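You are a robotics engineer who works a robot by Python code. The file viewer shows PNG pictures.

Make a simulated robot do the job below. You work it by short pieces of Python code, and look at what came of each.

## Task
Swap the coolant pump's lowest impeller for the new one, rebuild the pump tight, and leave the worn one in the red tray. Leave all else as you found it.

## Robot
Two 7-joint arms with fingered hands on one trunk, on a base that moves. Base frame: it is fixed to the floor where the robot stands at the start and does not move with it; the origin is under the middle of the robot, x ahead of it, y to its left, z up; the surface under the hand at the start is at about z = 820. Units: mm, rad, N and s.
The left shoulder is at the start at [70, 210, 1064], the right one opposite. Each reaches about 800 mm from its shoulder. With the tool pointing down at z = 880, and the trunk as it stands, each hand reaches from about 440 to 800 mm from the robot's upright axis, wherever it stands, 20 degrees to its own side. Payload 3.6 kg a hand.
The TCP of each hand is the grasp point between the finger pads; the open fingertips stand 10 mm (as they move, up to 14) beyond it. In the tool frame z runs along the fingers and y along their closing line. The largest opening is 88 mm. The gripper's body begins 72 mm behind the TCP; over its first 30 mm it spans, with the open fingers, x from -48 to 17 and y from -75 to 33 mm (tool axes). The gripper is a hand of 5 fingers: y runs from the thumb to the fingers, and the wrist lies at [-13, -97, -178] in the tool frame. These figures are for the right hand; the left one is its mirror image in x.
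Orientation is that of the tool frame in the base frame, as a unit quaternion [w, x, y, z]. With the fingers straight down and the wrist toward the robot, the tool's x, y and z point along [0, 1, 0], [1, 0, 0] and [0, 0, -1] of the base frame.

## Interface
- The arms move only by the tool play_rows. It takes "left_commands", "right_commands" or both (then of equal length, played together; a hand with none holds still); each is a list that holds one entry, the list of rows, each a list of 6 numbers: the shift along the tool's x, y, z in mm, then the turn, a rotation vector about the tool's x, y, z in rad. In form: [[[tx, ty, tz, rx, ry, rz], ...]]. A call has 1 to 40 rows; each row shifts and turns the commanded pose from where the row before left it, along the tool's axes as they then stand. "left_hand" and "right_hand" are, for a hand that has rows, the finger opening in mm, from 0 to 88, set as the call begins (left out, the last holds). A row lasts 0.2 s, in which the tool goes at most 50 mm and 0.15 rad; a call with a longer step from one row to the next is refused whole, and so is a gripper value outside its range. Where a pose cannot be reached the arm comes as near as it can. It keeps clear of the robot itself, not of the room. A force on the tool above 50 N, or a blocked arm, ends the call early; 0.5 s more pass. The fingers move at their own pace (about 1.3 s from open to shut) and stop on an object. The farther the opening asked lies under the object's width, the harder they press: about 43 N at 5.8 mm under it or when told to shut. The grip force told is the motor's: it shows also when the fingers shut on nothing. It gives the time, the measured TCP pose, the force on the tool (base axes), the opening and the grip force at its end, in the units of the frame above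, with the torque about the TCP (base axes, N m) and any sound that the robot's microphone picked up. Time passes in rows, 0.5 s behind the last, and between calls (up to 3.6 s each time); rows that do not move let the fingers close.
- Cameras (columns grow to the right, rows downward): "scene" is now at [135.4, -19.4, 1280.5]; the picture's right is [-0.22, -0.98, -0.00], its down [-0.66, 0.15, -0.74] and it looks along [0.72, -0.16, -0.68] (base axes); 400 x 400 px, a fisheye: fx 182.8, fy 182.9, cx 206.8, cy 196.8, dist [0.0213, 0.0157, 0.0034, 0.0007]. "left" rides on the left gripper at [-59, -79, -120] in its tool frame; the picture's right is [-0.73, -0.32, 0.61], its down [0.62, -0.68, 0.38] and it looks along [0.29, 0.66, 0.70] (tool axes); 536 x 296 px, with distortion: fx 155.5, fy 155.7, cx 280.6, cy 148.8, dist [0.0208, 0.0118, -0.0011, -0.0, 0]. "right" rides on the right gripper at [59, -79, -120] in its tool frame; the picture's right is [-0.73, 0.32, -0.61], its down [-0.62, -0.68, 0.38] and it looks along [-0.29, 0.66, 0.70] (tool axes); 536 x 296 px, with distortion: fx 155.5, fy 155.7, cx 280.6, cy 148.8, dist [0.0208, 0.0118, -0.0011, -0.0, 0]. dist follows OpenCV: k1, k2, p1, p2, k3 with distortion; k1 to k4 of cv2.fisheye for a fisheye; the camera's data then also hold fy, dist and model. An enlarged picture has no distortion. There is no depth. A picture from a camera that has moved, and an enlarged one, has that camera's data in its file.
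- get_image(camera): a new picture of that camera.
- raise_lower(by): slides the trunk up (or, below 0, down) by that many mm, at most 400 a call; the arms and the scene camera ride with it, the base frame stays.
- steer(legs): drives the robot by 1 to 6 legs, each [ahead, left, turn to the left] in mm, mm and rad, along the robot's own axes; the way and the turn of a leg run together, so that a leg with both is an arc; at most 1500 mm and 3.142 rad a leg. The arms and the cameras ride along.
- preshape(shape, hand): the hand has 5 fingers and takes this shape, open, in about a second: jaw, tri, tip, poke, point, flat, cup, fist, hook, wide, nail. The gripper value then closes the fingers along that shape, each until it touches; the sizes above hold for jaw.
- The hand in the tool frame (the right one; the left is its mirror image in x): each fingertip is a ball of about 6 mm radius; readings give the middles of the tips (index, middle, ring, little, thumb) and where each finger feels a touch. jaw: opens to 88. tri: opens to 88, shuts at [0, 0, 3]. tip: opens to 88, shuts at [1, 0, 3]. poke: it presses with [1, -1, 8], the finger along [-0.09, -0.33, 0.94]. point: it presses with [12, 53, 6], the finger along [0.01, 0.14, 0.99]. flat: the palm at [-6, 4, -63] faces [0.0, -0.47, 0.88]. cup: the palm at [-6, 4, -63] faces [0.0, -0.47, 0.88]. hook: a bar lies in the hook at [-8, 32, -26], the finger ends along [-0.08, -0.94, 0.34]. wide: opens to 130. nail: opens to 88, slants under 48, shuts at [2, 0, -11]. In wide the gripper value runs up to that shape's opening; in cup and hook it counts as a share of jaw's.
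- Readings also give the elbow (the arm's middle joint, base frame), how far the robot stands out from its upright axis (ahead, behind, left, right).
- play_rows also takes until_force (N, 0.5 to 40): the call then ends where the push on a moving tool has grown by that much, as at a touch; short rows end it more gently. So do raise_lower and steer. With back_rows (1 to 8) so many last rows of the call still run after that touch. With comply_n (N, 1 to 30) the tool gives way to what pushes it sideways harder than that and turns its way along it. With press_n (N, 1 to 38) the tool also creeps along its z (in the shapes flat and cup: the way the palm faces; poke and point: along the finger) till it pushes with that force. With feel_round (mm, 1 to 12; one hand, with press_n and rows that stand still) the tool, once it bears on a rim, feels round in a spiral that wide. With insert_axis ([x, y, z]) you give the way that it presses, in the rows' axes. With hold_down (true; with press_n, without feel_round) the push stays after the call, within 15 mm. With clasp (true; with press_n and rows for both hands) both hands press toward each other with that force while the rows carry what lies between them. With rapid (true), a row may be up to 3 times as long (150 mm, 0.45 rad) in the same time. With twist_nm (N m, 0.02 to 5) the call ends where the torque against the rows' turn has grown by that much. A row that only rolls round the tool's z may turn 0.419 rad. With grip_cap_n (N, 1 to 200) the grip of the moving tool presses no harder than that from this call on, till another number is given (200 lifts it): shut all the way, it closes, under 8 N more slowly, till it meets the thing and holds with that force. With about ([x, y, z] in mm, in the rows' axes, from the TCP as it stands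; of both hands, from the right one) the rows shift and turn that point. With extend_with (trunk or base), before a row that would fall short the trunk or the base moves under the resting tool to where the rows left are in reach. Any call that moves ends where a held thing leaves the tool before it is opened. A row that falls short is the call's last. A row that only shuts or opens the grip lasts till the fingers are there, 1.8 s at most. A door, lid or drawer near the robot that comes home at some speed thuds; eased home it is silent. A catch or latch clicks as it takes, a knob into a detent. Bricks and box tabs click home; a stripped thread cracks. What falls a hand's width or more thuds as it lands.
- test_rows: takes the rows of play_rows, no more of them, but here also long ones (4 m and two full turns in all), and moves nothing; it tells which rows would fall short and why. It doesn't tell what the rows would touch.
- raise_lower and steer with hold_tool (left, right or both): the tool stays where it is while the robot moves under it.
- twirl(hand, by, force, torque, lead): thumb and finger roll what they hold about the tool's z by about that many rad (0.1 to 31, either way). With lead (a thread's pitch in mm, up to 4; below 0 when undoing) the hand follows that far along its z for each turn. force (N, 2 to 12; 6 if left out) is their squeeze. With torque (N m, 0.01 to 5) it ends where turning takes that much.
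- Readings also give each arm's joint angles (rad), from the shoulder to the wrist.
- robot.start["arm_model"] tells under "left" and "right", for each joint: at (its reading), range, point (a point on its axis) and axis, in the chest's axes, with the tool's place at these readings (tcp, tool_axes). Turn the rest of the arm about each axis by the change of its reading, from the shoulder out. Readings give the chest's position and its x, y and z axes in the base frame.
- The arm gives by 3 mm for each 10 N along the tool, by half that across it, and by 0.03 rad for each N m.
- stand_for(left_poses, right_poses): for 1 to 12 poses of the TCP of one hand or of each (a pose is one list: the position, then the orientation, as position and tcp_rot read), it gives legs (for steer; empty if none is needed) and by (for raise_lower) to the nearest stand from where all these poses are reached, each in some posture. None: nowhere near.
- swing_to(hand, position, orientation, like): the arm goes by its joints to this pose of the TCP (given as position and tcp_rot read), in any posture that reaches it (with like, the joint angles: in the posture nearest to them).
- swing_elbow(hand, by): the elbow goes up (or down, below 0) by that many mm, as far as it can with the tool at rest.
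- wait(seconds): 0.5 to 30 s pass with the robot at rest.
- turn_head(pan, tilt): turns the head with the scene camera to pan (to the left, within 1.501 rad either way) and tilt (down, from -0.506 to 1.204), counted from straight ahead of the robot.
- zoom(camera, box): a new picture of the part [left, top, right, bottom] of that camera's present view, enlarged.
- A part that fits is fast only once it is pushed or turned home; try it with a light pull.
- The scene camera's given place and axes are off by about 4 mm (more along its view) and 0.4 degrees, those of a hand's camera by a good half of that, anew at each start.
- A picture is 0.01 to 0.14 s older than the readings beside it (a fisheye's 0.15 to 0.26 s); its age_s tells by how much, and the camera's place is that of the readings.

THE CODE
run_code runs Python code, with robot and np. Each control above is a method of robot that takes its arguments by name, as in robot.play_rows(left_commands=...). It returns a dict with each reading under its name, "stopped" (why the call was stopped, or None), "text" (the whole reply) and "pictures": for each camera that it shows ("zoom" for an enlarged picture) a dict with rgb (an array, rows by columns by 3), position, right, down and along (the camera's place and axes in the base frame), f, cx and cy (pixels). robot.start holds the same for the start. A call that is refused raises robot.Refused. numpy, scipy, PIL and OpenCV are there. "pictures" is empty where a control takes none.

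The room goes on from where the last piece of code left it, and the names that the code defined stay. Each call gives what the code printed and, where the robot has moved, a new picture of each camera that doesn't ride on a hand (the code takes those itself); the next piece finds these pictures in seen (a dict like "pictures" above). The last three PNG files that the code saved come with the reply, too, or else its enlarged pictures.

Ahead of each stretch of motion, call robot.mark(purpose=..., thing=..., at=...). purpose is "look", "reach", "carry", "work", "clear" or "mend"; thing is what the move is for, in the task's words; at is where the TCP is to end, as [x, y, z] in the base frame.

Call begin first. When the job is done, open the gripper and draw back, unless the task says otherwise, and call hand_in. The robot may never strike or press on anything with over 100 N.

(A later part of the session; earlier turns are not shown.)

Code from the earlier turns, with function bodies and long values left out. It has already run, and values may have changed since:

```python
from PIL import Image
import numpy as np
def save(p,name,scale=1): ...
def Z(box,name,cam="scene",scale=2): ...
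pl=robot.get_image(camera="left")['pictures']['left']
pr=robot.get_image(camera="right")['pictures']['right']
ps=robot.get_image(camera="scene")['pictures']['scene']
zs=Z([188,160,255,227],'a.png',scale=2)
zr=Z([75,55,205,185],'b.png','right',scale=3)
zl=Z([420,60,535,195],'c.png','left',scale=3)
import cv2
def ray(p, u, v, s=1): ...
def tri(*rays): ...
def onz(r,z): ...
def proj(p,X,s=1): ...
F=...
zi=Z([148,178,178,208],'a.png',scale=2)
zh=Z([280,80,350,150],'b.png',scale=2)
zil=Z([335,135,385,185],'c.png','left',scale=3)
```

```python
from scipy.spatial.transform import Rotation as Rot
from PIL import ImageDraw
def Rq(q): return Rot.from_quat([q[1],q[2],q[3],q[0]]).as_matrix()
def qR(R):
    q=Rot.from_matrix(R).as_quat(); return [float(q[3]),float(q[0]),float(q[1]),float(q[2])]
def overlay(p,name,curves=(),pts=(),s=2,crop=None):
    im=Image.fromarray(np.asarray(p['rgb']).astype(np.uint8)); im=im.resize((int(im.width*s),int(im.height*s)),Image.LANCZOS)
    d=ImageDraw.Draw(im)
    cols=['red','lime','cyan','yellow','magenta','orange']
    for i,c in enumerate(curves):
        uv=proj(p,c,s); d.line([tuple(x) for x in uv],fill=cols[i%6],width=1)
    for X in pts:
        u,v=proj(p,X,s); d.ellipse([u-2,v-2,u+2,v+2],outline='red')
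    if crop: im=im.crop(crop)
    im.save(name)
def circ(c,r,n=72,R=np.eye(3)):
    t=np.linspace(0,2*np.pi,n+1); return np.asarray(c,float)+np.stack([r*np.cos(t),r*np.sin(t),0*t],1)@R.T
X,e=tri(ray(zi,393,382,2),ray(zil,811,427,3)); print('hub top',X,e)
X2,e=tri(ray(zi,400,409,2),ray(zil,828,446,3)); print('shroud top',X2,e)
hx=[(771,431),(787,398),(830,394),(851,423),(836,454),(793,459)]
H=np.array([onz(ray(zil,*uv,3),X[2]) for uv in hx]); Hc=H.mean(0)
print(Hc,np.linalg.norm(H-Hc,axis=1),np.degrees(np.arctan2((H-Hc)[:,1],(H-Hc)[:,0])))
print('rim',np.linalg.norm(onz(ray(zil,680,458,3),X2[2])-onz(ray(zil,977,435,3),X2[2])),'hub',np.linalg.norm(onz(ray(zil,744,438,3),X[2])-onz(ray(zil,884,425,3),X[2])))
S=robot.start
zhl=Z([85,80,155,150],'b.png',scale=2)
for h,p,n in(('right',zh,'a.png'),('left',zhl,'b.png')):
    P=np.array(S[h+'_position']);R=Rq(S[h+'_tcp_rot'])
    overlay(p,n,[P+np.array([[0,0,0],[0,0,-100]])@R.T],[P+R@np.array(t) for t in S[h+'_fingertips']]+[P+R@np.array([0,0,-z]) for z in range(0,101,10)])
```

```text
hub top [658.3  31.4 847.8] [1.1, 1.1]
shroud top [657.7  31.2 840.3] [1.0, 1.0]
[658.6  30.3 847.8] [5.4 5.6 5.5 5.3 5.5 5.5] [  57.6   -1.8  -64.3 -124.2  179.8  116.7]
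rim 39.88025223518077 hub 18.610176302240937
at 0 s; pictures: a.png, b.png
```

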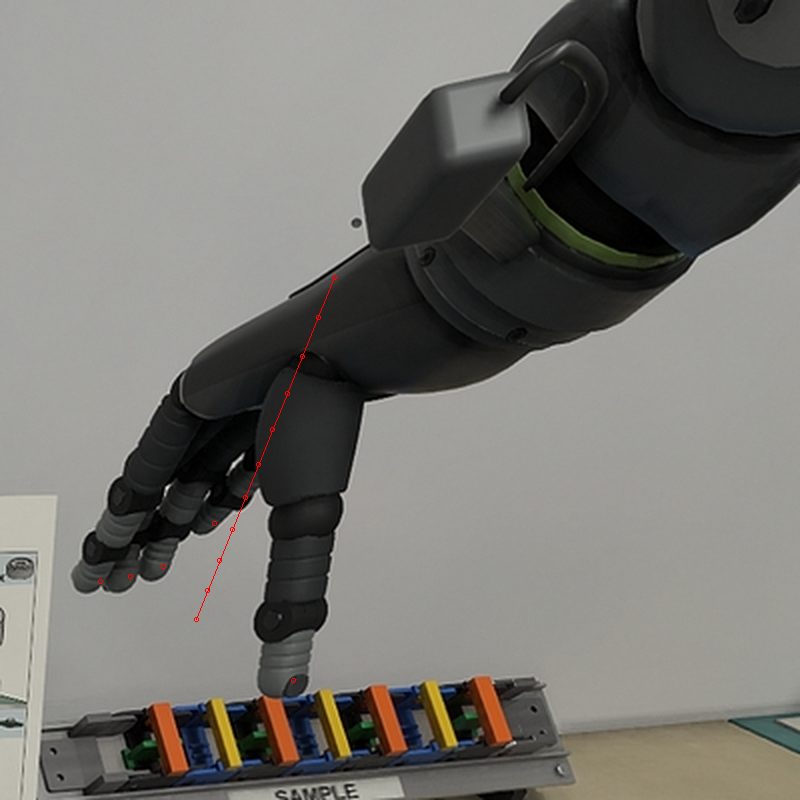

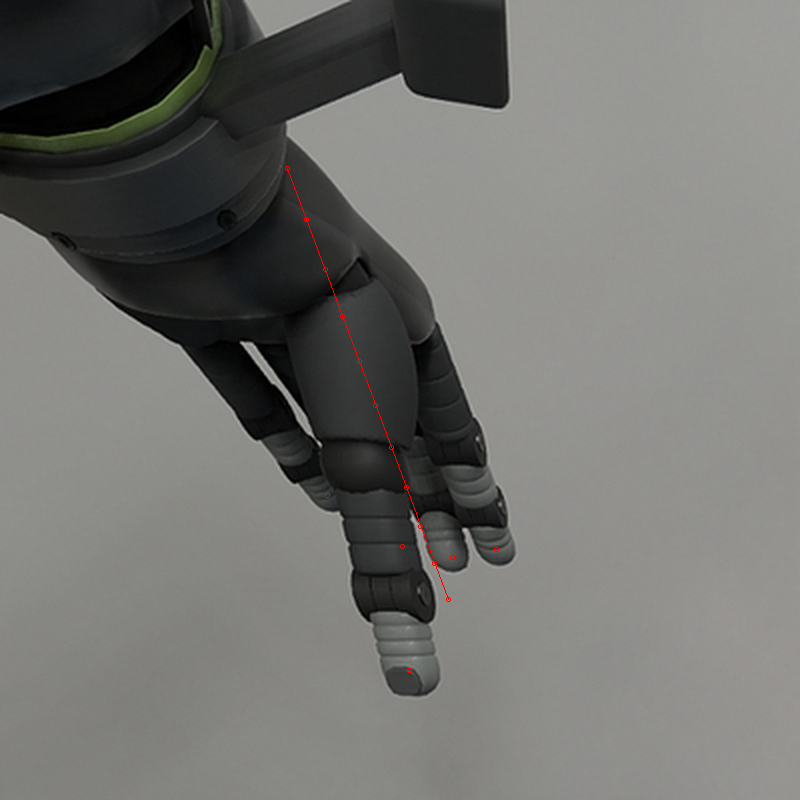

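```python
from scipy.spatial.transform import Slerp
R0=np.array([[0,1,0],[1,0,0],[0,0,-1.]]).T
def Rz(a): return Rot.from_euler('z',a,degrees=True).as_matrix()
def Ry(a): return Rot.from_euler('y',a,degrees=True).as_matrix()
def Rx(a): return Rot.from_euler('x',a,degrees=True).as_matrix()
def ori(yaw=0,roll=0,pitch=0): return Rz(yaw)@R0@Ry(roll)@Rx(pitch)
ST={'last':robot.start}
CMD={h:(np.array(S[h+'_position'],float),ori()) for h in('left','right')}
def meas(h,r=None):
    r=r or ST['last']; return np.array(r[h+'_position'],float),Rq(r[h+'_tcp_rot'])
def rows_from(P,R,poses):
    rows=[]
    for p,r in poses:
        rows.append([float(x) for x in np.r_[R.T@(np.asarray(p,float)-P),Rot.from_matrix(R.T@r).as_rotvec()]]); P,R=np.asarray(p,float),r
    return rows
def test(h,poses):
    r=robot.test_rows(**{h+'_commands':[rows_from(*CMD[h],poses)]}); return r['text']
print('R nut',test('right',[((549,-222,1030),ori()),((549,-222,972),ori())]))
print('L nut',test('left',[((552,-103,1030),ori()),((552,-103,972),ori())]))
print('L pump',test('left',[((550,-163,1040),ori()),((550,-163,875),ori())]))
print('L tray',test('left',[((658,31,900),ori()),((658,31,835),ori()),((790,40,860),ori())]))
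print('L store',test('left',[((500,31,900),ori()),((500,31,835),ori()),((500,150,835),ori()),((600,150,835),ori())]))
print('R store',test('right',[((550,-163,1040),ori()),((550,-163,875),ori()),((470,-300,835),ori()),((470,-450,835),ori()),((570,-450,835),ori())]))
print('R tray',test('right',[((658,31,900),ori(20)),((658,31,835),ori(20)),((790,40,860),ori(20))]))
print('R lean',test('right',[((550,-163,1040),ori(-60,25)),((550,-163,875),ori(-60,25))]), ori(-60,25)[:,2])
```

```text
R nut every row is in reach
right fingertips at the last pose, as now bent (base frame): [[597.0, -216.0, 972.0], [598.0, -230.0, 971.0], [598.0, -244.0, 974.0], [596.0, -257.0, 990.0], [498.0, -221.0, 973.0]]
L nut every row is in reach
left fingertips at the last pose, as now bent (base frame): [[600.0, -108.0, 971.0], [601.0, -94.0, 970.0], [601.0, -80.0, 973.0], [599.0, -67.0, 989.0], [501.0, -103.0, 972.0]]
L pump every row is in reach
left fingertips at the last pose, as now bent (base frame): [[598.0, -168.0, 874.0], [599.0, -154.0, 873.0], [599.0, -140.0, 876.0], [597.0, -127.0, 892.0], [499.0, -163.0, 875.0]]
L tray left hand would fall short: row 3 (row 3: the arm is stretched; short by 46.0 mm and 0.0 rad; no clear posture reaches the last pose from here; it does with the base 100.0 mm ahead and 0.0 to the left; with extend_with the robot looks for a place from which the rows are in reach)
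left fingertips at the last pose, as now bent (base frame): [[838.0, 35.0, 858.0], [839.0, 49.0, 857.0], [839.0, 63.0, 860.0], [837.0, 76.0, 876.0], [739.0, 40.0, 859.0]]
L store every row is in reach
left fingertips at the last pose, as now bent (base frame): [[648.0, 145.0, 834.0], [649.0, 159.0, 833.0], [649.0, 173.0, 836.0], [647.0, 186.0, 852.0], [549.0, 150.0, 835.0]]
R store every row is in reach
right fingertips at the last pose, as now bent (base frame): [[618.0, -444.0, 835.0], [619.0, -458.0, 834.0], [619.0, -472.0, 837.0], [617.0, -485.0, 853.0], [519.0, -449.0, 836.0]]
R tray right hand would fall short: row 3 (row 3: the arm is stretched; short by 70.0 mm and 0.0 rad; no clear posture reaches the last pose from here; it does with the base 200.0 mm ahead and 0.0 to the left; with extend_with the robot looks for a place from which the rows are in reach)
right fingertips at the last pose, as now bent (base frame): [[833.0, 63.0, 860.0], [839.0, 50.0, 859.0], [844.0, 37.0, 862.0], [846.0, 24.0, 878.0], [742.0, 24.0, 861.0]]
R lean every row is in reach
right fingertips at the last pose, as now bent (base frame): [[578.0, -202.0, 877.0], [568.0, -209.0, 870.0], [556.0, -216.0, 867.0], [539.0, -223.0, 876.0], [524.0, -118.0, 876.0]] [ 0.4  0.2 -0.9]
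at 0 s; pictures: scene
```

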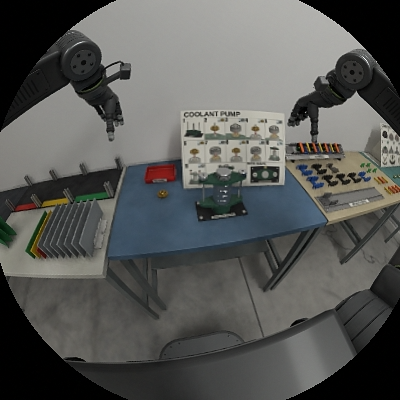

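```python
zt=Z([140,158,182,190],'a.png',scale=2)
ztl=Z([300,100,370,160],'b.png','left',scale=2)
print('base front',onz(ray(ps,650,993,3),250),onz(ray(ps,650,993,3),150), 'legs',onz(ray(ps,475,950,3),0),onz(ray(ps,495,925,3),0),onz(ray(ps,797,872,3),0))
def pose(p,R): return [float(x) for x in p]+qR(R)
print(test('left',[((550,-163,1040),ori(55,-20)),((550,-163,875),ori(55,-20))]))
print(test('left',[((550,-163,1040),ori(-100,-15)),((550,-163,875),ori(-100,-15))]))
print(test('left',[((658,31,900),ori()),((780,40,850),ori(0,0,-20))]),ori(0,0,-20)[:,2])
L=[pose((552,-103,1030),ori()),pose((550,-163,1050),ori()),pose((550,-163,875),ori()),pose((785,40,850),ori()),pose((520,100,835),ori())]
Rr=[pose((549,-222,1030),ori()),pose((550,-163,1050),ori()),pose((550,-163,875),ori()),pose((480,-320,835),ori()),pose((570,-450,835),ori())]
print(robot.stand_for(left_poses=L,right_poses=Rr)['text'])
print(robot.stand_for(left_poses=L+[pose((550,-163,1000),ori(60,-20)),pose((550,-163,875),ori(60,-20))],right_poses=Rr)['text'])
print(robot.stand_for(left_poses=L+[pose((550,-163,1000),ori(-100,-20)),pose((550,-163,875),ori(-100,-20))],right_poses=Rr)['text'])
```

```text
base front [233.5 -90.8 250. ] [243.  -97.8 150. ] legs [421.1 250.    0. ] [474.2 197.7   0. ] [ 438.1 -516.7    0. ]
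left hand would fall short: row 1, 2 (row 1: the arm would meet the robot's body; short by 43.0 mm and 0.157 rad; no clear posture reaches the last pose from here; it does with the base -71.0 mm ahead and -71.0 to the left; it does with the tool turned by [-0.209, 0.14, -0.087] rad about the base axes; with extend_with the robot looks for a place from which the rows are in reach)
left fingertips at the last pose, as now bent (base frame): [[582.0, -126.0, 875.0], [572.0, -118.0, 870.0], [560.0, -109.0, 868.0], [544.0, -101.0, 878.0], [521.0, -204.0, 875.0]]
left hand would fall short: row 1, 2 (row 1: joint 5, 6 at its end (1 is at the shoulder); short by 49.0 mm and 0.279 rad; no clear posture reaches the last pose from here; it does with the base 100.0 mm ahead and 0.0 to the left; it does with the tool turned by [-0.087, -0.524, 0.0] rad about the base axes; with extend_with the robot looks for a place from which the rows are in reach)
left fingertips at the last pose, as now bent (base frame): [[535.0, -210.0, 875.0], [548.0, -213.0, 870.0], [562.0, -216.0, 870.0], [579.0, -217.0, 882.0], [557.0, -113.0, 875.0]]
every row is in reach
left fingertips at the last pose, as now bent (base frame): [[826.0, 35.0, 865.0], [827.0, 49.0, 865.0], [826.0, 63.0, 868.0], [819.0, 76.0, 882.0], [732.0, 40.0, 832.0]] [ 0.3  0.  -0.9]
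legs: [[75.0, 0.0, 0.0], [0.0, 0.0, -0.262]]
by: 0.0
legs: [[75.0, 0.0, 0.0], [0.0, 0.0, -0.262]]
by: 0.0
legs: [[75.0, -150.0, 0.0], [0.0, 0.0, -0.262]]
by: 0.0
at 0 s; pictures: scene, a.png, b.png
```

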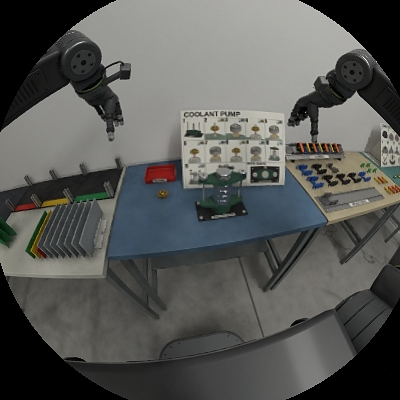

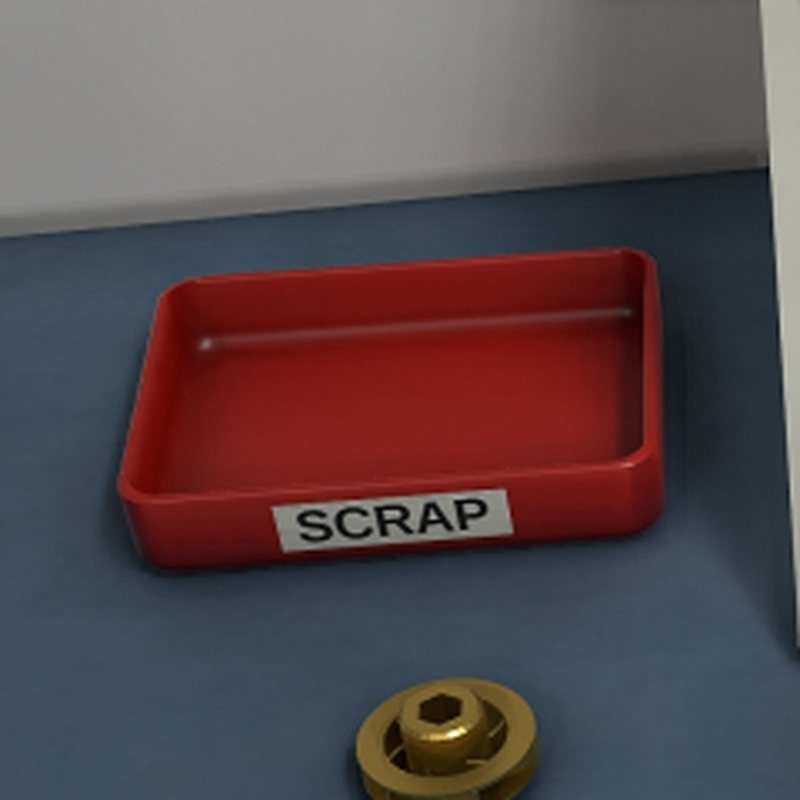

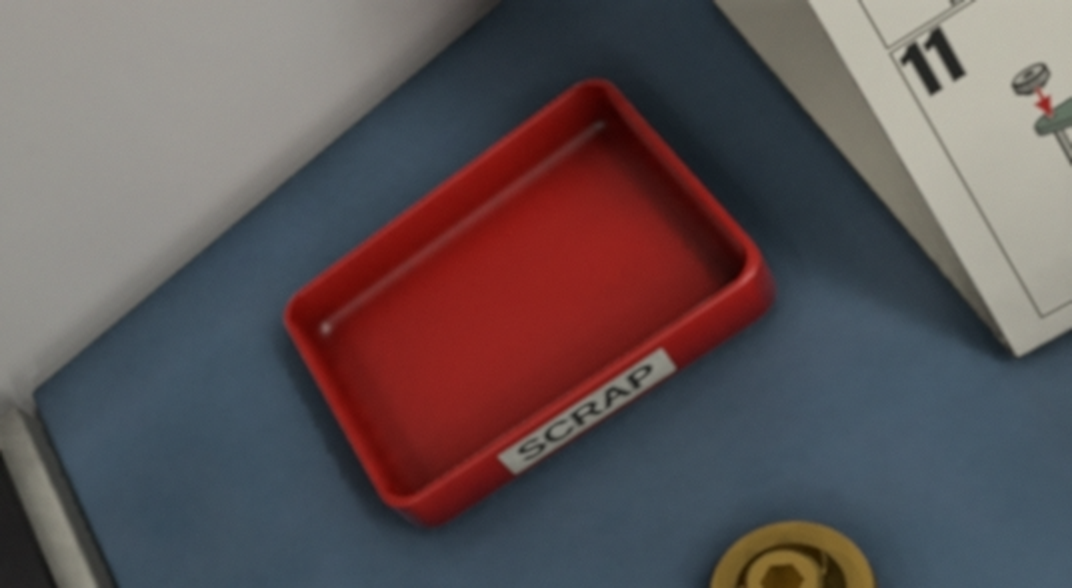

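```python
for nm,a,b in[('FL',(122,493),(392,503)),('FR',(650,459),(757,262)),('BR',(645,252),(597,81)),('BL',(170,286),(287,315))]:
    print(nm,*tri(ray(zt,*a,2),ray(ztl,*b,2)))
print('floor',*tri(ray(zt,207,345,2),ray(ztl,326,328,2)))
L=[pose((552,-103,1030),ori()),pose((550,-163,1050),ori()),pose((550,-163,875),ori()),pose((790,40,850),ori()),pose((520,120,835),ori()),pose((560,20,835),ori()),pose((550,-163,1000),ori(60,-20)),pose((550,-163,875),ori(60,-20))]
Rr=[pose((549,-222,1030),ori()),pose((550,-163,1050),ori()),pose((550,-163,875),ori()),pose((470,-320,835),ori()),pose((570,-450,835),ori()),pose((550,-163,1000),ori(-60,20)),pose((550,-163,875),ori(-60,20))]
print(robot.stand_for(left_poses=L,right_poses=Rr)['text'])
print(robot.stand_for(left_poses=L,right_poses=Rr[:5])['text'])
print(robot.stand_for(left_poses=L[:6],right_poses=Rr)['text'])
```

```text
FL [747.2 101.4 853.4] [0.8, 0.8]
FR [738.  -21.7 850.2] [0.2, 0.2]
BR [824.  -28.6 854.9] [0.3, 0.3]
BL [831.4  92.5 856.6] [0.1, 0.1]
floor [831.5  86.9 837.7] [0.6, 0.6]
legs: [[75.0, -150.0, 0.0], [0.0, 0.0, -0.262]]
by: 0.0
legs: [[75.0, -150.0, 0.0], [0.0, 0.0, -0.262]]
by: 0.0
legs: [[75.0, -150.0, 0.0], [0.0, 0.0, -0.262]]
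by: 0.0
at 0 s; pictures: scene
```

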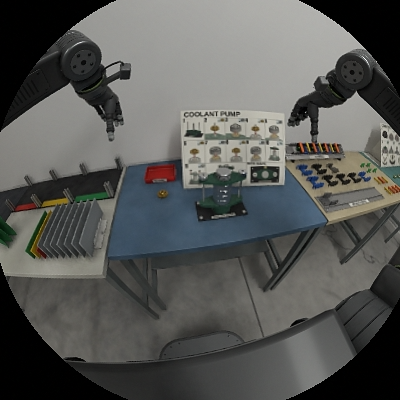

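```python
from scipy.optimize import least_squares
AM=robot.start['arm_model']
def fk(h,q):
    m=AM[h]; R=np.eye(3); t=np.zeros(3); pts=[]
    for i in range(7):
        a=np.array(m['axis'][i]); a=a/np.linalg.norm(a); p=np.array(m['point'][i])
        pts.append(R@p+t)
        Ri=Rot.from_rotvec(a*(q[i]-m['at'][i])).as_matrix()
        t=t+R@(p-Ri@p); R=R@Ri
    return R@np.array(m['tcp'])+t, R@np.array(m['tool_axes']).T, pts
def ik(h,p,R,q0):
    rg=np.array(AM[h]['range']); mid=rg.mean(1); half=(rg[:,1]-rg[:,0])/2
    sg=1 if h=='left' else -1
    def res(q):
        P,Rr_,pts=fk(h,q); e=pts[3]
        return np.r_[(P-p)/2,Rot.from_matrix(R.T@Rr_).as_rotvec()*100,((q-mid)/half)**4*0.7, max(0,200-sg*e[1])/30]
    s=least_squares(res,np.clip(q0,rg[:,0]+1e-3,rg[:,1]-1e-3),bounds=(rg[:,0],rg[:,1]),max_nfev=60)
    P,Rr_,pts=fk(h,s.x)
    return s.x,np.linalg.norm(P-p),np.min(np.minimum(s.x-rg[:,0],rg[:,1]-s.x)),pts[3]
KL=[((552,-103,1010),ori()),((550,-163,1030),ori()),((550,-163,875),ori()),((785,40,845),ori()),((520,120,835),ori()),((560,20,835),ori()),((550,-163,985),ori(60,-20)),((550,-163,875),ori(60,-20)),((550,-163,985),ori(-100,-20)),((550,-163,875),ori(-100,-20))]
KR=[((549,-222,1010),ori()),((550,-163,1000),ori()),((550,-163,875),ori()),((470,-320,835),ori()),((570,-450,835),ori()),((550,-163,985),ori(-60,20)),((550,-163,875),ori(-60,20))]
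for st in [(0,0,0,0),(75,0,-15,0),(75,-150,-15,0),(75,-100,0,0),(60,-130,0,0),(60,-130,0,60),(75,-150,-15,60)]:
    Rb=Rz(st[2]); ch=np.array([st[0],st[1],1064+st[3]])
    print(st)
    for h,K in(('left',KL),('right',KR)):
        out=[]
        for p,R in K:
            q,e,mg,el=ik(h,Rb.T@(np.array(p)-ch),Rb.T@R,np.array(AM[h]['at']))
            out.append('%.2f'%mg if e<2 else 'x%d'%e)
        print('  ',h,out)
```

```text
(0, 0, 0, 0)
   left ['0.06', '0.00', '0.01', 'x24', '0.30', '0.33', 'x9', 'x8', 'x21', 'x20']
   right ['0.26', '0.29', '0.33', '0.35', '0.55', '0.17', '0.15']
(75, 0, -15, 0)
   left ['0.25', '0.23', '0.22', '0.38', '0.00', '0.20', '0.00', '0.00', '0.16', '0.27']
   right ['0.34', '0.35', '0.36', '0.27', '0.53', '0.25', '0.20']
(75, -150, -15, 0)
   left ['0.17', '0.21', '0.23', '0.43', '0.05', '0.12', '0.15', 'x8', '0.13', '0.25']
   right ['0.36', '0.36', '0.28', '0.20', '0.44', '0.00', '0.00']
(75, -100, 0, 0)
   left ['0.30', '0.29', '0.31', '0.45', '0.17', '0.27', '0.00', '0.00', '0.05', '0.17']
   right ['0.25', '0.29', '0.29', '0.00', '0.45', '0.22', '0.00']
(60, -130, 0, 0)
   left ['0.30', '0.30', '0.32', '0.47', '0.24', '0.28', '0.00', '0.00', '0.01', '0.13']
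   right ['0.28', '0.30', '0.31', '0.04', '0.42', '0.22', '0.04']
(60, -130, 0, 60)
   left ['0.32', '0.32', '0.29', '0.53', '0.30', '0.28', '0.00', '0.00', '0.08', '0.17']
   right ['0.29', '0.32', '0.28', '0.11', '0.50', '0.15', '0.00']
(75, -150, -15, 60)
   left ['0.19', '0.24', '0.20', '0.50', '0.11', '0.19', '0.00', 'x13', '0.20', '0.30']
   right ['0.38', '0.34', '0.24', '0.25', '0.47', '0.00', '0.00']
at 0 s; pictures: none, as the robot has not moved
```

```python
def show(r,hs=('left','right')):
    ST['last']=r
    print('t',r['time'],'stopped:',r['stopped'])
    for h in hs:
        P,R=meas(h,r)
        print(h,P,'dev',P-CMD[h][0],'rot',np.round(np.degrees(Rot.from_matrix(R@CMD[h][1].T).as_rotvec()),1),'F',r[h+'_force'],'T',r[h+'_torque'],'w',r[h+'_grip_width'],'gf',r[h+'_finger_force'])
    for l in r['text'].split('\n'):
        if not any(l.startswith(k) for k in('time','left_position','right_position','left_tcp','right_tcp','left_force','right_force','left_torque','right_torque','left_grip','right_grip','left_finger_f','right_finger_f','left_shape','right_shape','left_joint','right_joint','left_elbow','right_elbow','trunk','robot x','stands','chest','head')) and not any(l.startswith(o) for o in('left','right') if o not in hs): print('  |',l)
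robot.mark(purpose="reach",thing="coolant pump",at=[549,-465,1130])
r=robot.steer(legs=[[70,-120,0]]); print(r['text']); ST['last']=r
r=robot.preshape(shape="tip",hand="right"); show(r,['right'])
```

```text
time: 2.0
left_position: [628.5, -15.9, 1140.8]
left_tcp_rot: [-0.001, 0.707, 0.707, 0.0]
left_force: [-0.1, 0.5, 0.0]
left_torque: [-0.02, 0.02, 0.01]
left_grip_width: 87.6
left_finger_force: 0.0
left_shape: jaw
left_fingertips: [[-5.0, 48.9, 2.1], [9.0, 49.9, 3.9], [22.0, 49.7, -0.4], [36.6, 48.4, -16.6], [0.7, -50.1, 0.4]]
left_joint angles: [2.286, 0.527, -1.768, 1.515, 1.639, -1.414, 0.977]
left_elbow: [356.0, 222.9, 1241.7]
right_position: [546.6, -463.6, 1131.2]
right_tcp_rot: [-0.001, 0.708, 0.707, 0.0]
right_force: [0.1, 0.1, -0.4]
right_torque: [0.0, 0.02, 0.0]
right_grip_width: 87.6
right_finger_force: 0.1
right_shape: jaw
right_fingertips: [[4.9, 48.6, 2.5], [-9.1, 50.2, 2.5], [-23.1, 50.9, -0.2], [-35.4, 47.3, -16.2], [0.4, -50.0, 1.4]]
right_joint angles: [2.686, 1.166, -2.131, 1.78, 1.723, -1.414, 0.552]
right_elbow: [213.4, -600.9, 1184.3]
trunk travel left (down, up): [-600.0, 340.0]
robot x, y, heading: [69.6, -118.9, 0.0]
stands out: [622.0, 267.0, 411.0, 555.0]
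chest position: [71.5, -118.5, 1064.5]
chest axes: [[1.0, -0.0021, -0.0021], [0.0021, 1.0, 0.0003], [0.0021, -0.0003, 1.0]]
head pan, tilt: [-0.22, 0.74]
t 2.9 stopped: None
right [ 548.1 -465.1 1130.2] dev [  69.  -120.5    0.3] rot [ 0.1  0.1 -0.1] F [-0.9, 0.5, 0.4] T [-0.03, -0.03, 0.04] w 83.0 gf 0.2
  | right_fingertips: [[-0.2, 48.9, 1.6], [-8.1, -3.0, -34.9], [-21.7, -5.5, -44.9], [-31.5, -7.5, -45.8], [0.4, -50.0, 1.4]]
at 3 s; pictures: scene
```

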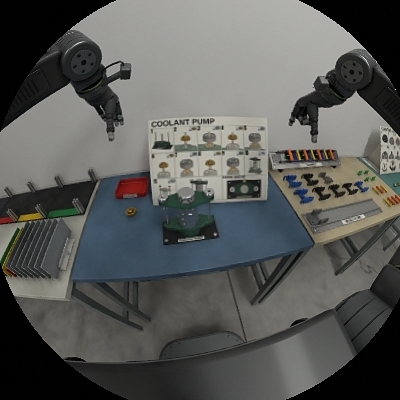

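```python
ps2=seen['scene']
def ZA(X,half,name=None,cam='scene',scale=2):
    p=robot.get_image(camera=cam)['pictures'][cam]
    u,v=proj(p,np.array(X,float)); H,W=p['rgb'].shape[:2]
    hw=half*(1 if cam=='scene' else 1.0)
    box=[max(0,u-hw),max(0,v-half),min(W-1,u+hw),min(H-1,v+half)]
    z=robot.zoom(camera=cam,box=[int(round(b)) for b in box])['pictures']['zoom']
    if name: save(z,name,scale)
    return z
zs2=ZA((550,-163,915),40,'a.png')
zr2=ZA((550,-163,915),45,'b.png','right',3)
pl2=robot.get_image(camera="left")['pictures']['left']; save(pl2,'c.png',2)
print({k:(v if k!='rgb' else v.shape) for k,v in zs2.items()})
```

```text
{'position': array([ 204.5, -138.4, 1280.5]), 'right': array([-0.2, -1. , -0. ]), 'down': array([-0.7,  0.1, -0.7]), 'along': array([ 0.7, -0.2, -0.7]), 'f': 866.3, 'cx': 295.9, 'cy': 126.9, 'age_s': 0.208, 'rgb': (400, 400, 3)}
at 3 s; pictures: a.png, b.png, c.png
```

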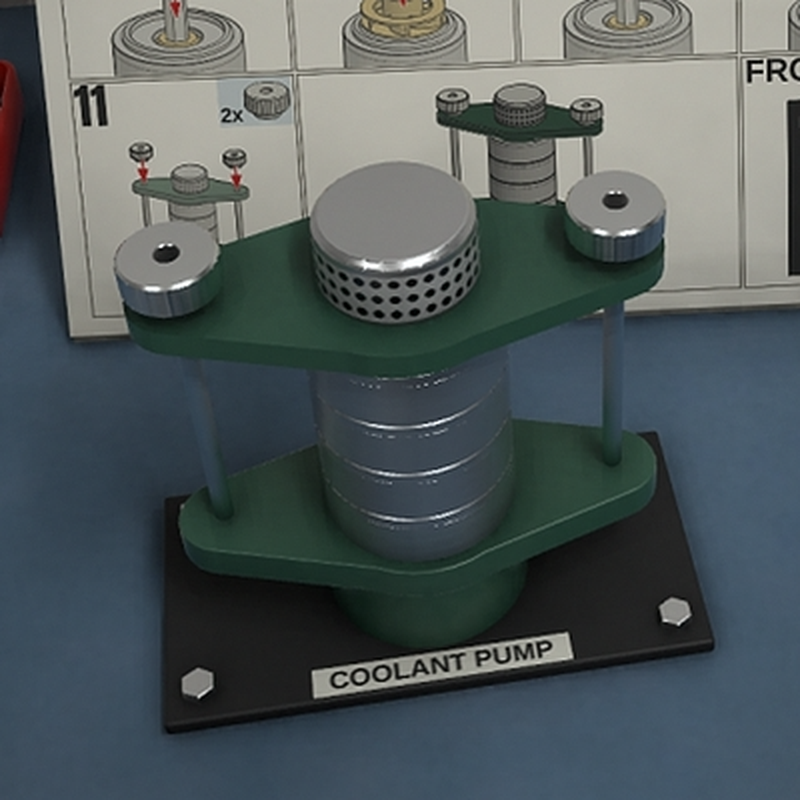

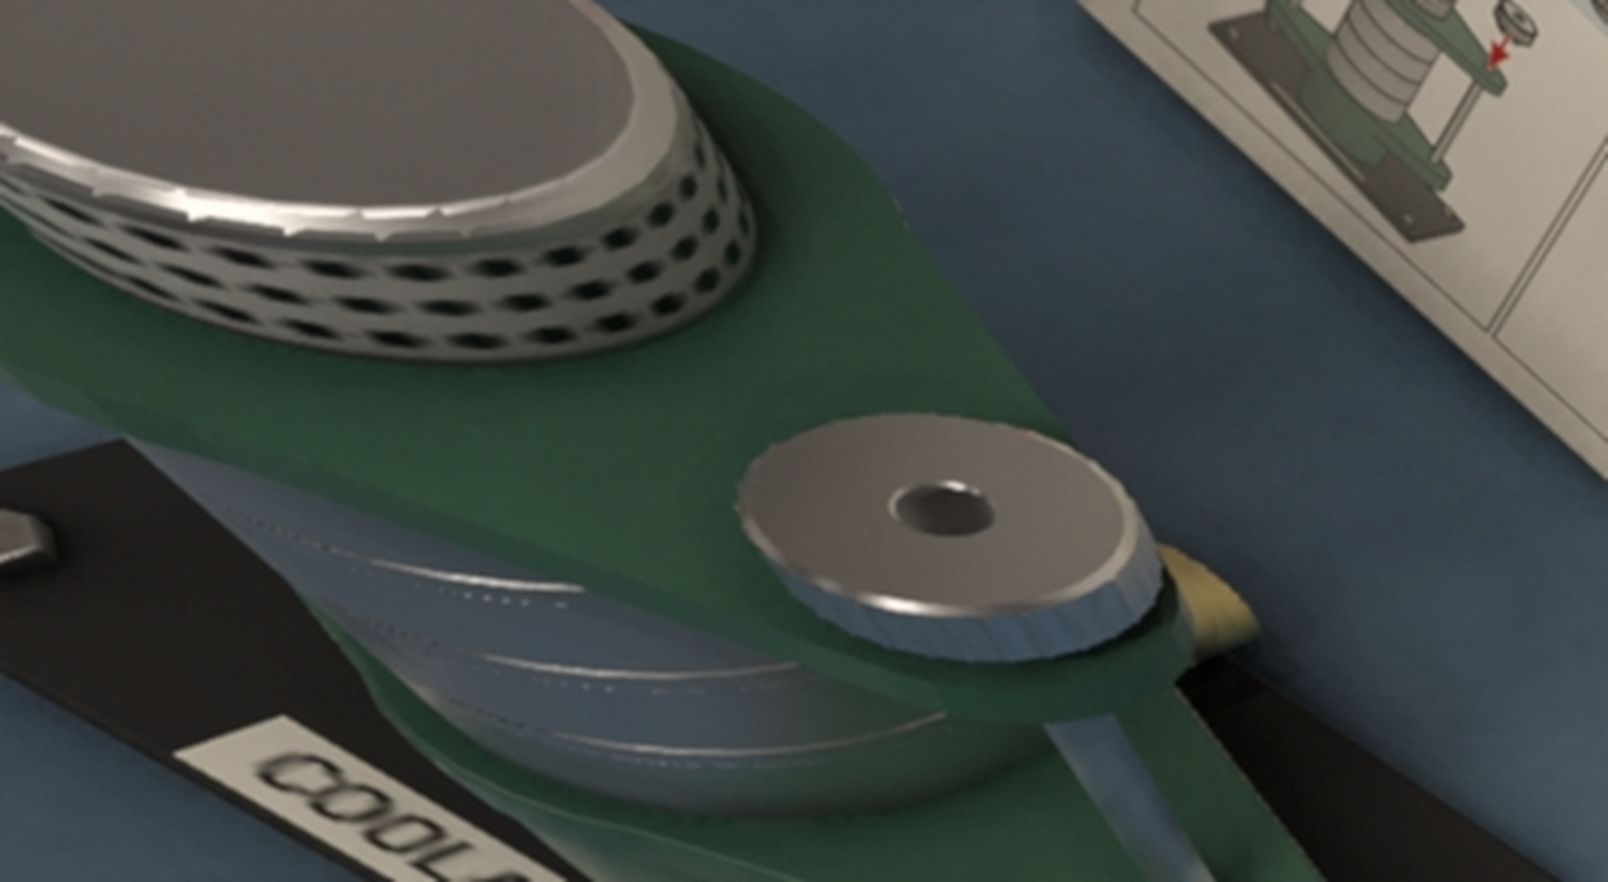

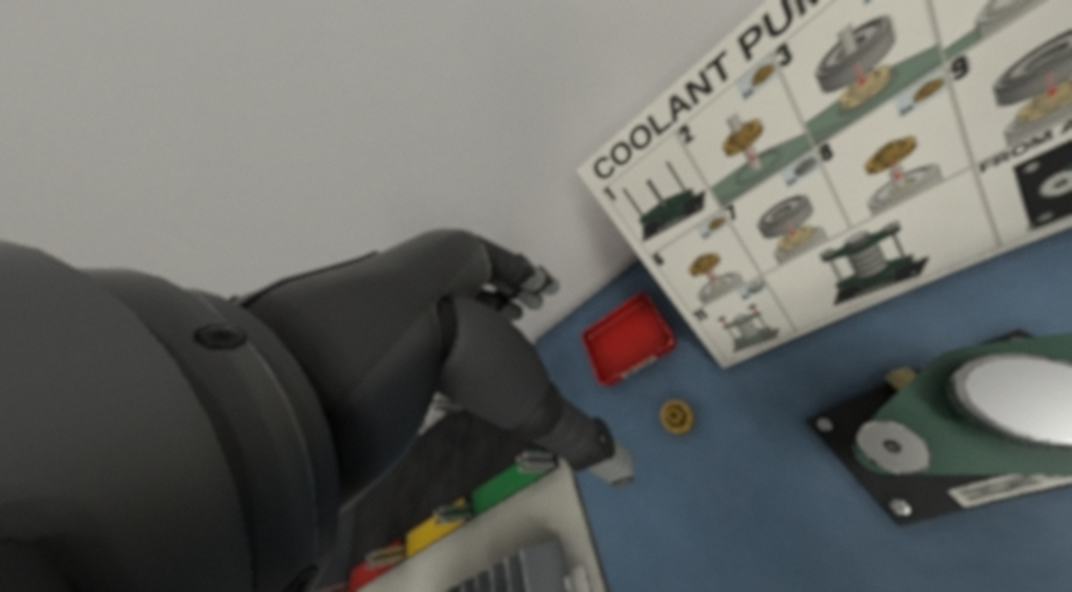

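```python
zl2=Z([395,175,535,270],'a.png','left',3)
pr2=robot.get_image(camera="right")['pictures']['right']
print(proj(pr2,np.array([[552,-103.6,976.7],[513.3,-234.5,834.3],[518,-88,835],[581,-237,835]])))
zr3=Z([0,20,130,130],'b.png','right',3)
zil2=Z([310,180,380,225],'c.png','left',2)
```

```text
[[-256.1  -57.8]
 [  56.6  164. ]
 [-126.7   87.3]
 [ 107.1  138.4]]
at 3 s; pictures: a.png, b.png, c.png
```

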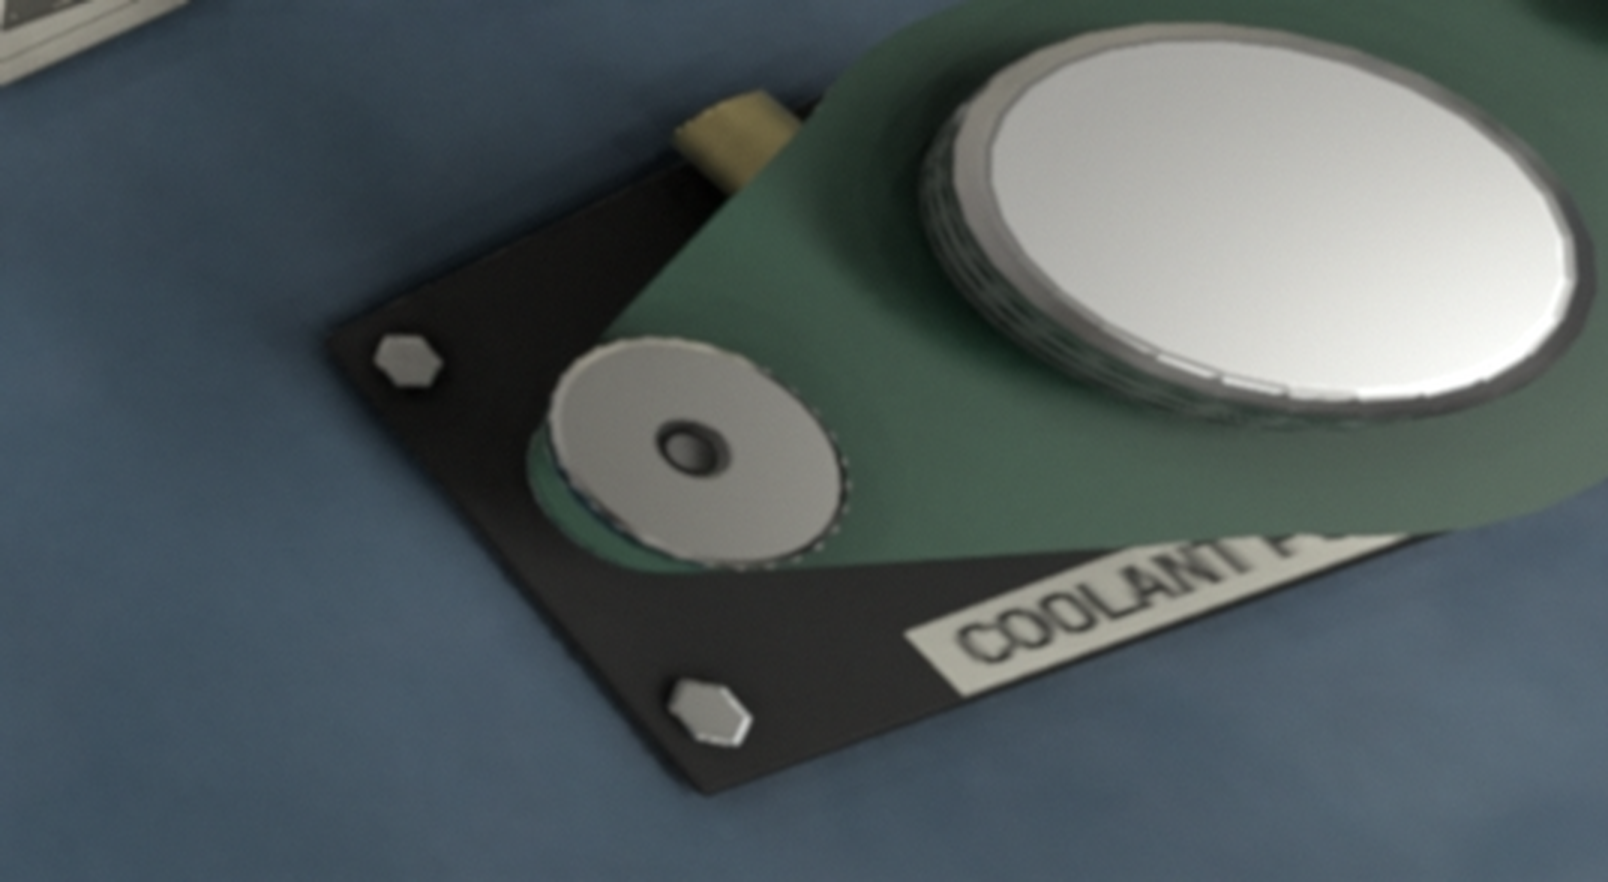

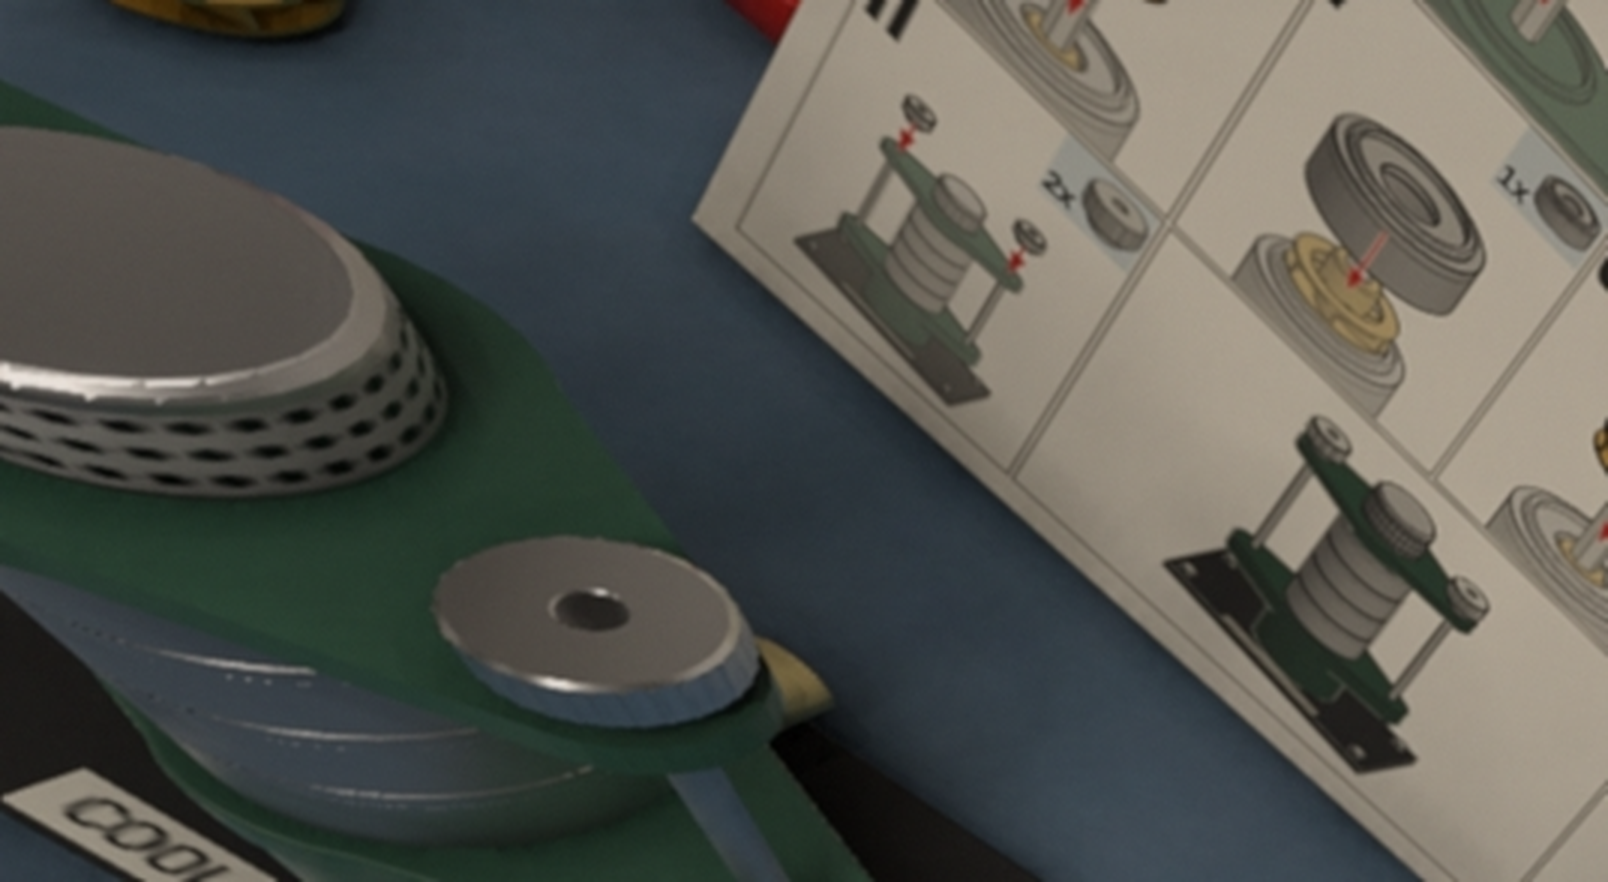

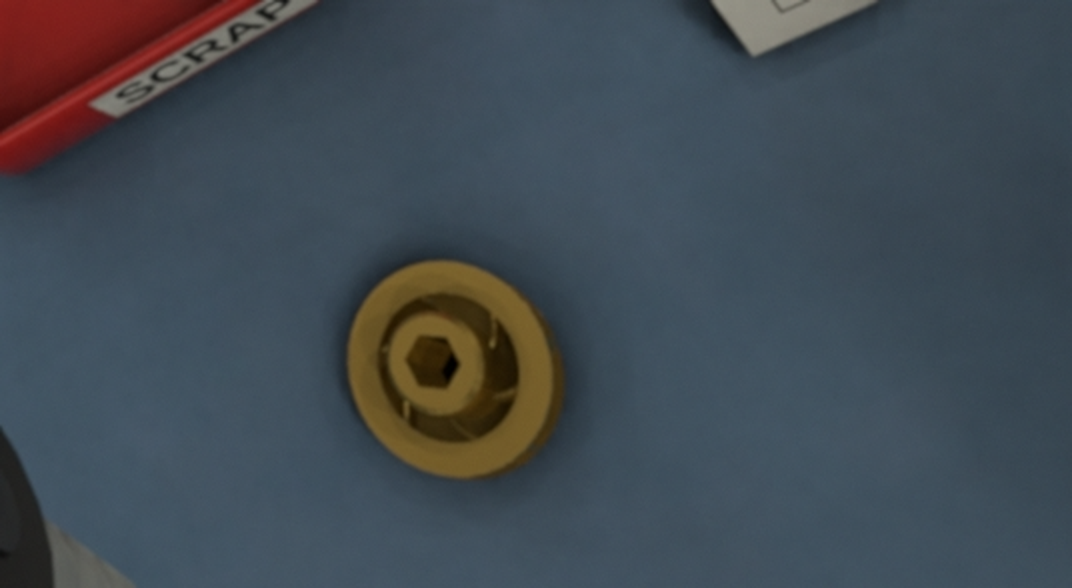

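```python
OBS=[]  # (cam, viewid, pic, scale, name, u, v)
def add(cam,vid,p,s,d):
    for k,(u,v) in d.items(): OBS.append((cam,vid,p,s,k,u,v))
add('scene','s1',zs,2,{'nutL':(182,183),'nutR':(647,135),'boltFL':(158,676),'boltFR':(661,608),'boltBL':(123,509),'labTL':(277,669),'labBL':(283,694),'labTR':(548,631),'labBR':(557,656)})
add('scene','s1',zi,2,{'imp':(393,382),'scrTL':(227,180),'scrBL':(238,225),'scrTR':(460,162),'board':(757,326)})
add('right','r1',zr,3,{'nutL':(612,139),'nutR':(1077,502),'boltFL':(501,486),'boltFR':(955,793),'labTL':(620,566),'labBL':(584,587),'labTR':(862,731),'labBR':(836,754),'board':(850,176),'boltBR':(1106,655)})
add('left','l1',zl,3,{'nutL':(923,399),'boltFL':(855,773),'boltBL':(618,593),'labTL':(993,707),'labBL':(1039,738),'labTR':(1386,517),'labBR':(1445,547),'board':(268,493)})
add('left','l1',zil,3,{'imp':(811,427),'scrTL':(300,204),'scrBL':(331,236),'scrTR':(596,10)})
add('scene','s2',zs2,2,{'nutL':(165,253),'nutR':(615,200),'boltFL':(197,682),'boltFR':(675,610),'labTL':(312,671),'labBL':(314,699),'labTR':(568,632),'labBR':(574,659),'board':(70,337)})
add('right','r2',zr2,3,{'nutR':(942,507),'labTL':(283,716),'labBL':(175,753)})
add('right','r2',zr3,3,{'nutR':(590,609),'board':(693,218),'labTL':(84,768)})
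add('left','l2',zl2,3,{'nutL':(693,448),'boltFL':(710,711),'boltBL':(407,360),'labTL':(905,633),'labBL':(965,696)})
add('left','l2',zil2,2,{'imp':(433,362),'board':(754,56),'scrTL':(90,103),'scrBL':(117,117)})
CAL={c:np.zeros(6) for c in('scene','left','right')}
def corr(p,c6,dv=np.zeros(6)):
    A=np.stack([p['right'],p['down'],p['along']],1).astype(float)
    q=dict(p); q['position']=np.array(p['position'])+A@(c6[:3]+dv[:3])
    A2=A@Rot.from_rotvec((c6[3:]+dv[3:])/1000).as_matrix()
    q['right'],q['down'],q['along']=A2.T; return q
LM={}
def BA(extra=None,verbose=True):
    names=sorted({o[4] for o in OBS}); vids=sorted({o[1] for o in OBS}); cams=['scene','left','right']
    X0=[]
    for n in names:
        X0.append(LM[n] if n in LM else (tri(*[ray(o[2],o[5],o[6],o[3]) for o in OBS if o[4]==n])[0] if len({o[1] for o in OBS if o[4]==n})>1 else onz([ray(o[2],o[5],o[6],o[3]) for o in OBS if o[4]==n][0],835)))
    x0=np.r_[np.concatenate([CAL[c] for c in cams]),np.zeros(6*len(vids)),np.ravel(X0)]
    def un(x):
        return {c:x[6*i:6*i+6] for i,c in enumerate(cams)},{v:x[18+6*i:24+6*i] for i,v in enumerate(vids)},{n:x[18+6*len(vids)+3*i:][:3] for i,n in enumerate(names)}
    def res(x,raw=False):
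        C,V,Lm=un(x); r=[]; cache={}
        for cam,vid,p,s,k,u,v in OBS:
            if id(p) not in cache: cache[id(p)]=corr(p,C[cam],V[vid])
            q=cache[id(p)]
            e=(proj(q,Lm[k],s)-[u,v])/s
            r+=list(e/(0.5 if 'dist' not in p else 0.3))
        if raw: return np.array(r).reshape(-1,2)
        for c in cams:
            f=1 if c=='scene' else 0.55
            r+=list(C[c]/(np.array([2.5,2.5,4,5,5,5])*f))
        for v in vids: r+=list(V[v]/np.array([.3,.3,.3,1,1,1]))
        r+=[(Lm['nutL'][2]-Lm['nutR'][2])/0.2]
        r+=[(Lm[b][2]-Lm['boltFL'][2])/0.2 for b in('boltFR','boltBL','boltBR')]
        r+=[(Lm[b][2]-Lm['labTL'][2])/0.2 for b in('labBL','labTR','labBR')]
        if extra: r+=extra(C,V,Lm)
        return np.array(r)
    s=least_squares(res,x0,loss='soft_l1',f_scale=2)
    C,V,Lm=un(s.x); CAL.update(C); LM.update(Lm)
    cov=np.linalg.inv(s.jac.T@s.jac); sd=un(np.sqrt(np.diag(cov)))
    if verbose:
        e=res(s.x,True); print('rms',np.sqrt((e**2).mean()),'worst',[(OBS[i][1],OBS[i][4],e[i].round(1)) for i in np.argsort(-np.abs(e).max(1))[:4]])
        for c in cams: print(c,C[c],sd[0][c])
        for n in names: print(n,Lm[n],sd[2][n])
        for v in vids: print(v,V[v])
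BA()
print(np.linalg.norm(LM['nutL']-LM['nutR']))
```

```text
rms 0.5246040785396329 worst [('s1', 'board', array([-3. , -0.7])), ('s1', 'imp', array([ 1.5, -0.2])), ('r1', 'labTL', array([-0.6,  1.1])), ('l2', 'boltFL', array([0., 1.]))]
scene [ 1.9 -0.1 -1.8 -2.1 -1.3 -2.1] [1.4 1.4 1.7 2.4 2.2 1.7]
left [-0.7 -0.3  1.7 -1.2 -2.3  1.1] [1.1 1.1 1.6 1.9 2.  1.7]
right [-0.3  0.5 -0.6 -1.   1.6 -0.4] [1.1 1.1 1.5 2.  2.1 1.8]
board [682.4 -49.8 827. ] [1.7 1.3 2.1]
boltBL [587.8 -90.6 831.1] [1.6 1.2 1.9]
boltBR [ 581.4 -238.2  831.1] [1.7 1.3 1.9]
boltFL [519.9 -88.  831.1] [1.5 1.2 1.9]
boltFR [ 513.9 -235.6  831.1] [1.5 1.2 1.9]
imp [662.5  32.4 841.6] [1.7 1.3 2. ]
labBL [ 509.1 -121.6  826.8] [1.5 1.2 1.9]
labBR [ 506.2 -201.6  826.8] [1.5 1.2 1.9]
labTL [ 519.1 -122.   826.8] [1.5 1.2 1.9]
labTR [ 516.  -202.   826.9] [1.5 1.2 1.9]
nutL [ 553.3 -103.4  974.4] [1.4 1.1 1.6]
nutR [ 548.5 -223.3  974.4] [1.4 1.1 1.6]
scrBL [745.2  69.3 829. ] [2.  1.4 2.2]
scrTL [745.6  69.1 842.4] [1.9 1.4 2.2]
scrTR [740.2  13.5 843. ] [2.  1.3 2.2]
l1 [ 0.1  0.   0.2 -0.1  0.1 -0.3]
l2 [-0.1 -0.  -0.1 -0.1 -0.4  0.4]
r1 [ 0.1 -0.1  0.   0.4  0.4 -0. ]
r2 [-0.1  0.1 -0.  -0.6 -0.2 -0. ]
s1 [ 0.   0.  -0.1 -0.1  0.1 -0.3]
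s2 [-0.  -0.   0.1  0.  -0.2  0.2]
119.94615387663953
at 3 s; pictures: none, as the robot has not moved
```

```python
def C_(p,cam): return corr(p,CAL[cam])
PC=(LM['nutL']+LM['nutR'])/2; print(PC)
z6=ZA((550,-135,965),20)
cs=[]
for n in('nutL','nutR'):
    cs+=[circ(LM[n],12),circ(LM[n]-[0,0,10],13)]
cs+=[circ([PC[0],PC[1],981],20),circ([PC[0],PC[1],959],22)]
overlay(C_(z6,'scene'),'a.png',cs,s=3)
overlay(C_(zs2,'scene'),'b.png',[circ([PC[0],PC[1],z],28)[18:55] for z in(866,886,906,926)]+[circ([*LM[n][:2],866],3) for n in('nutL','nutR')],s=3)
overlay(C_(zr2,'right'),'c.png',cs,s=3)
```

```text
[ 550.9 -163.3  974.4]
at 3 s; pictures: a.png, b.png, c.png
```

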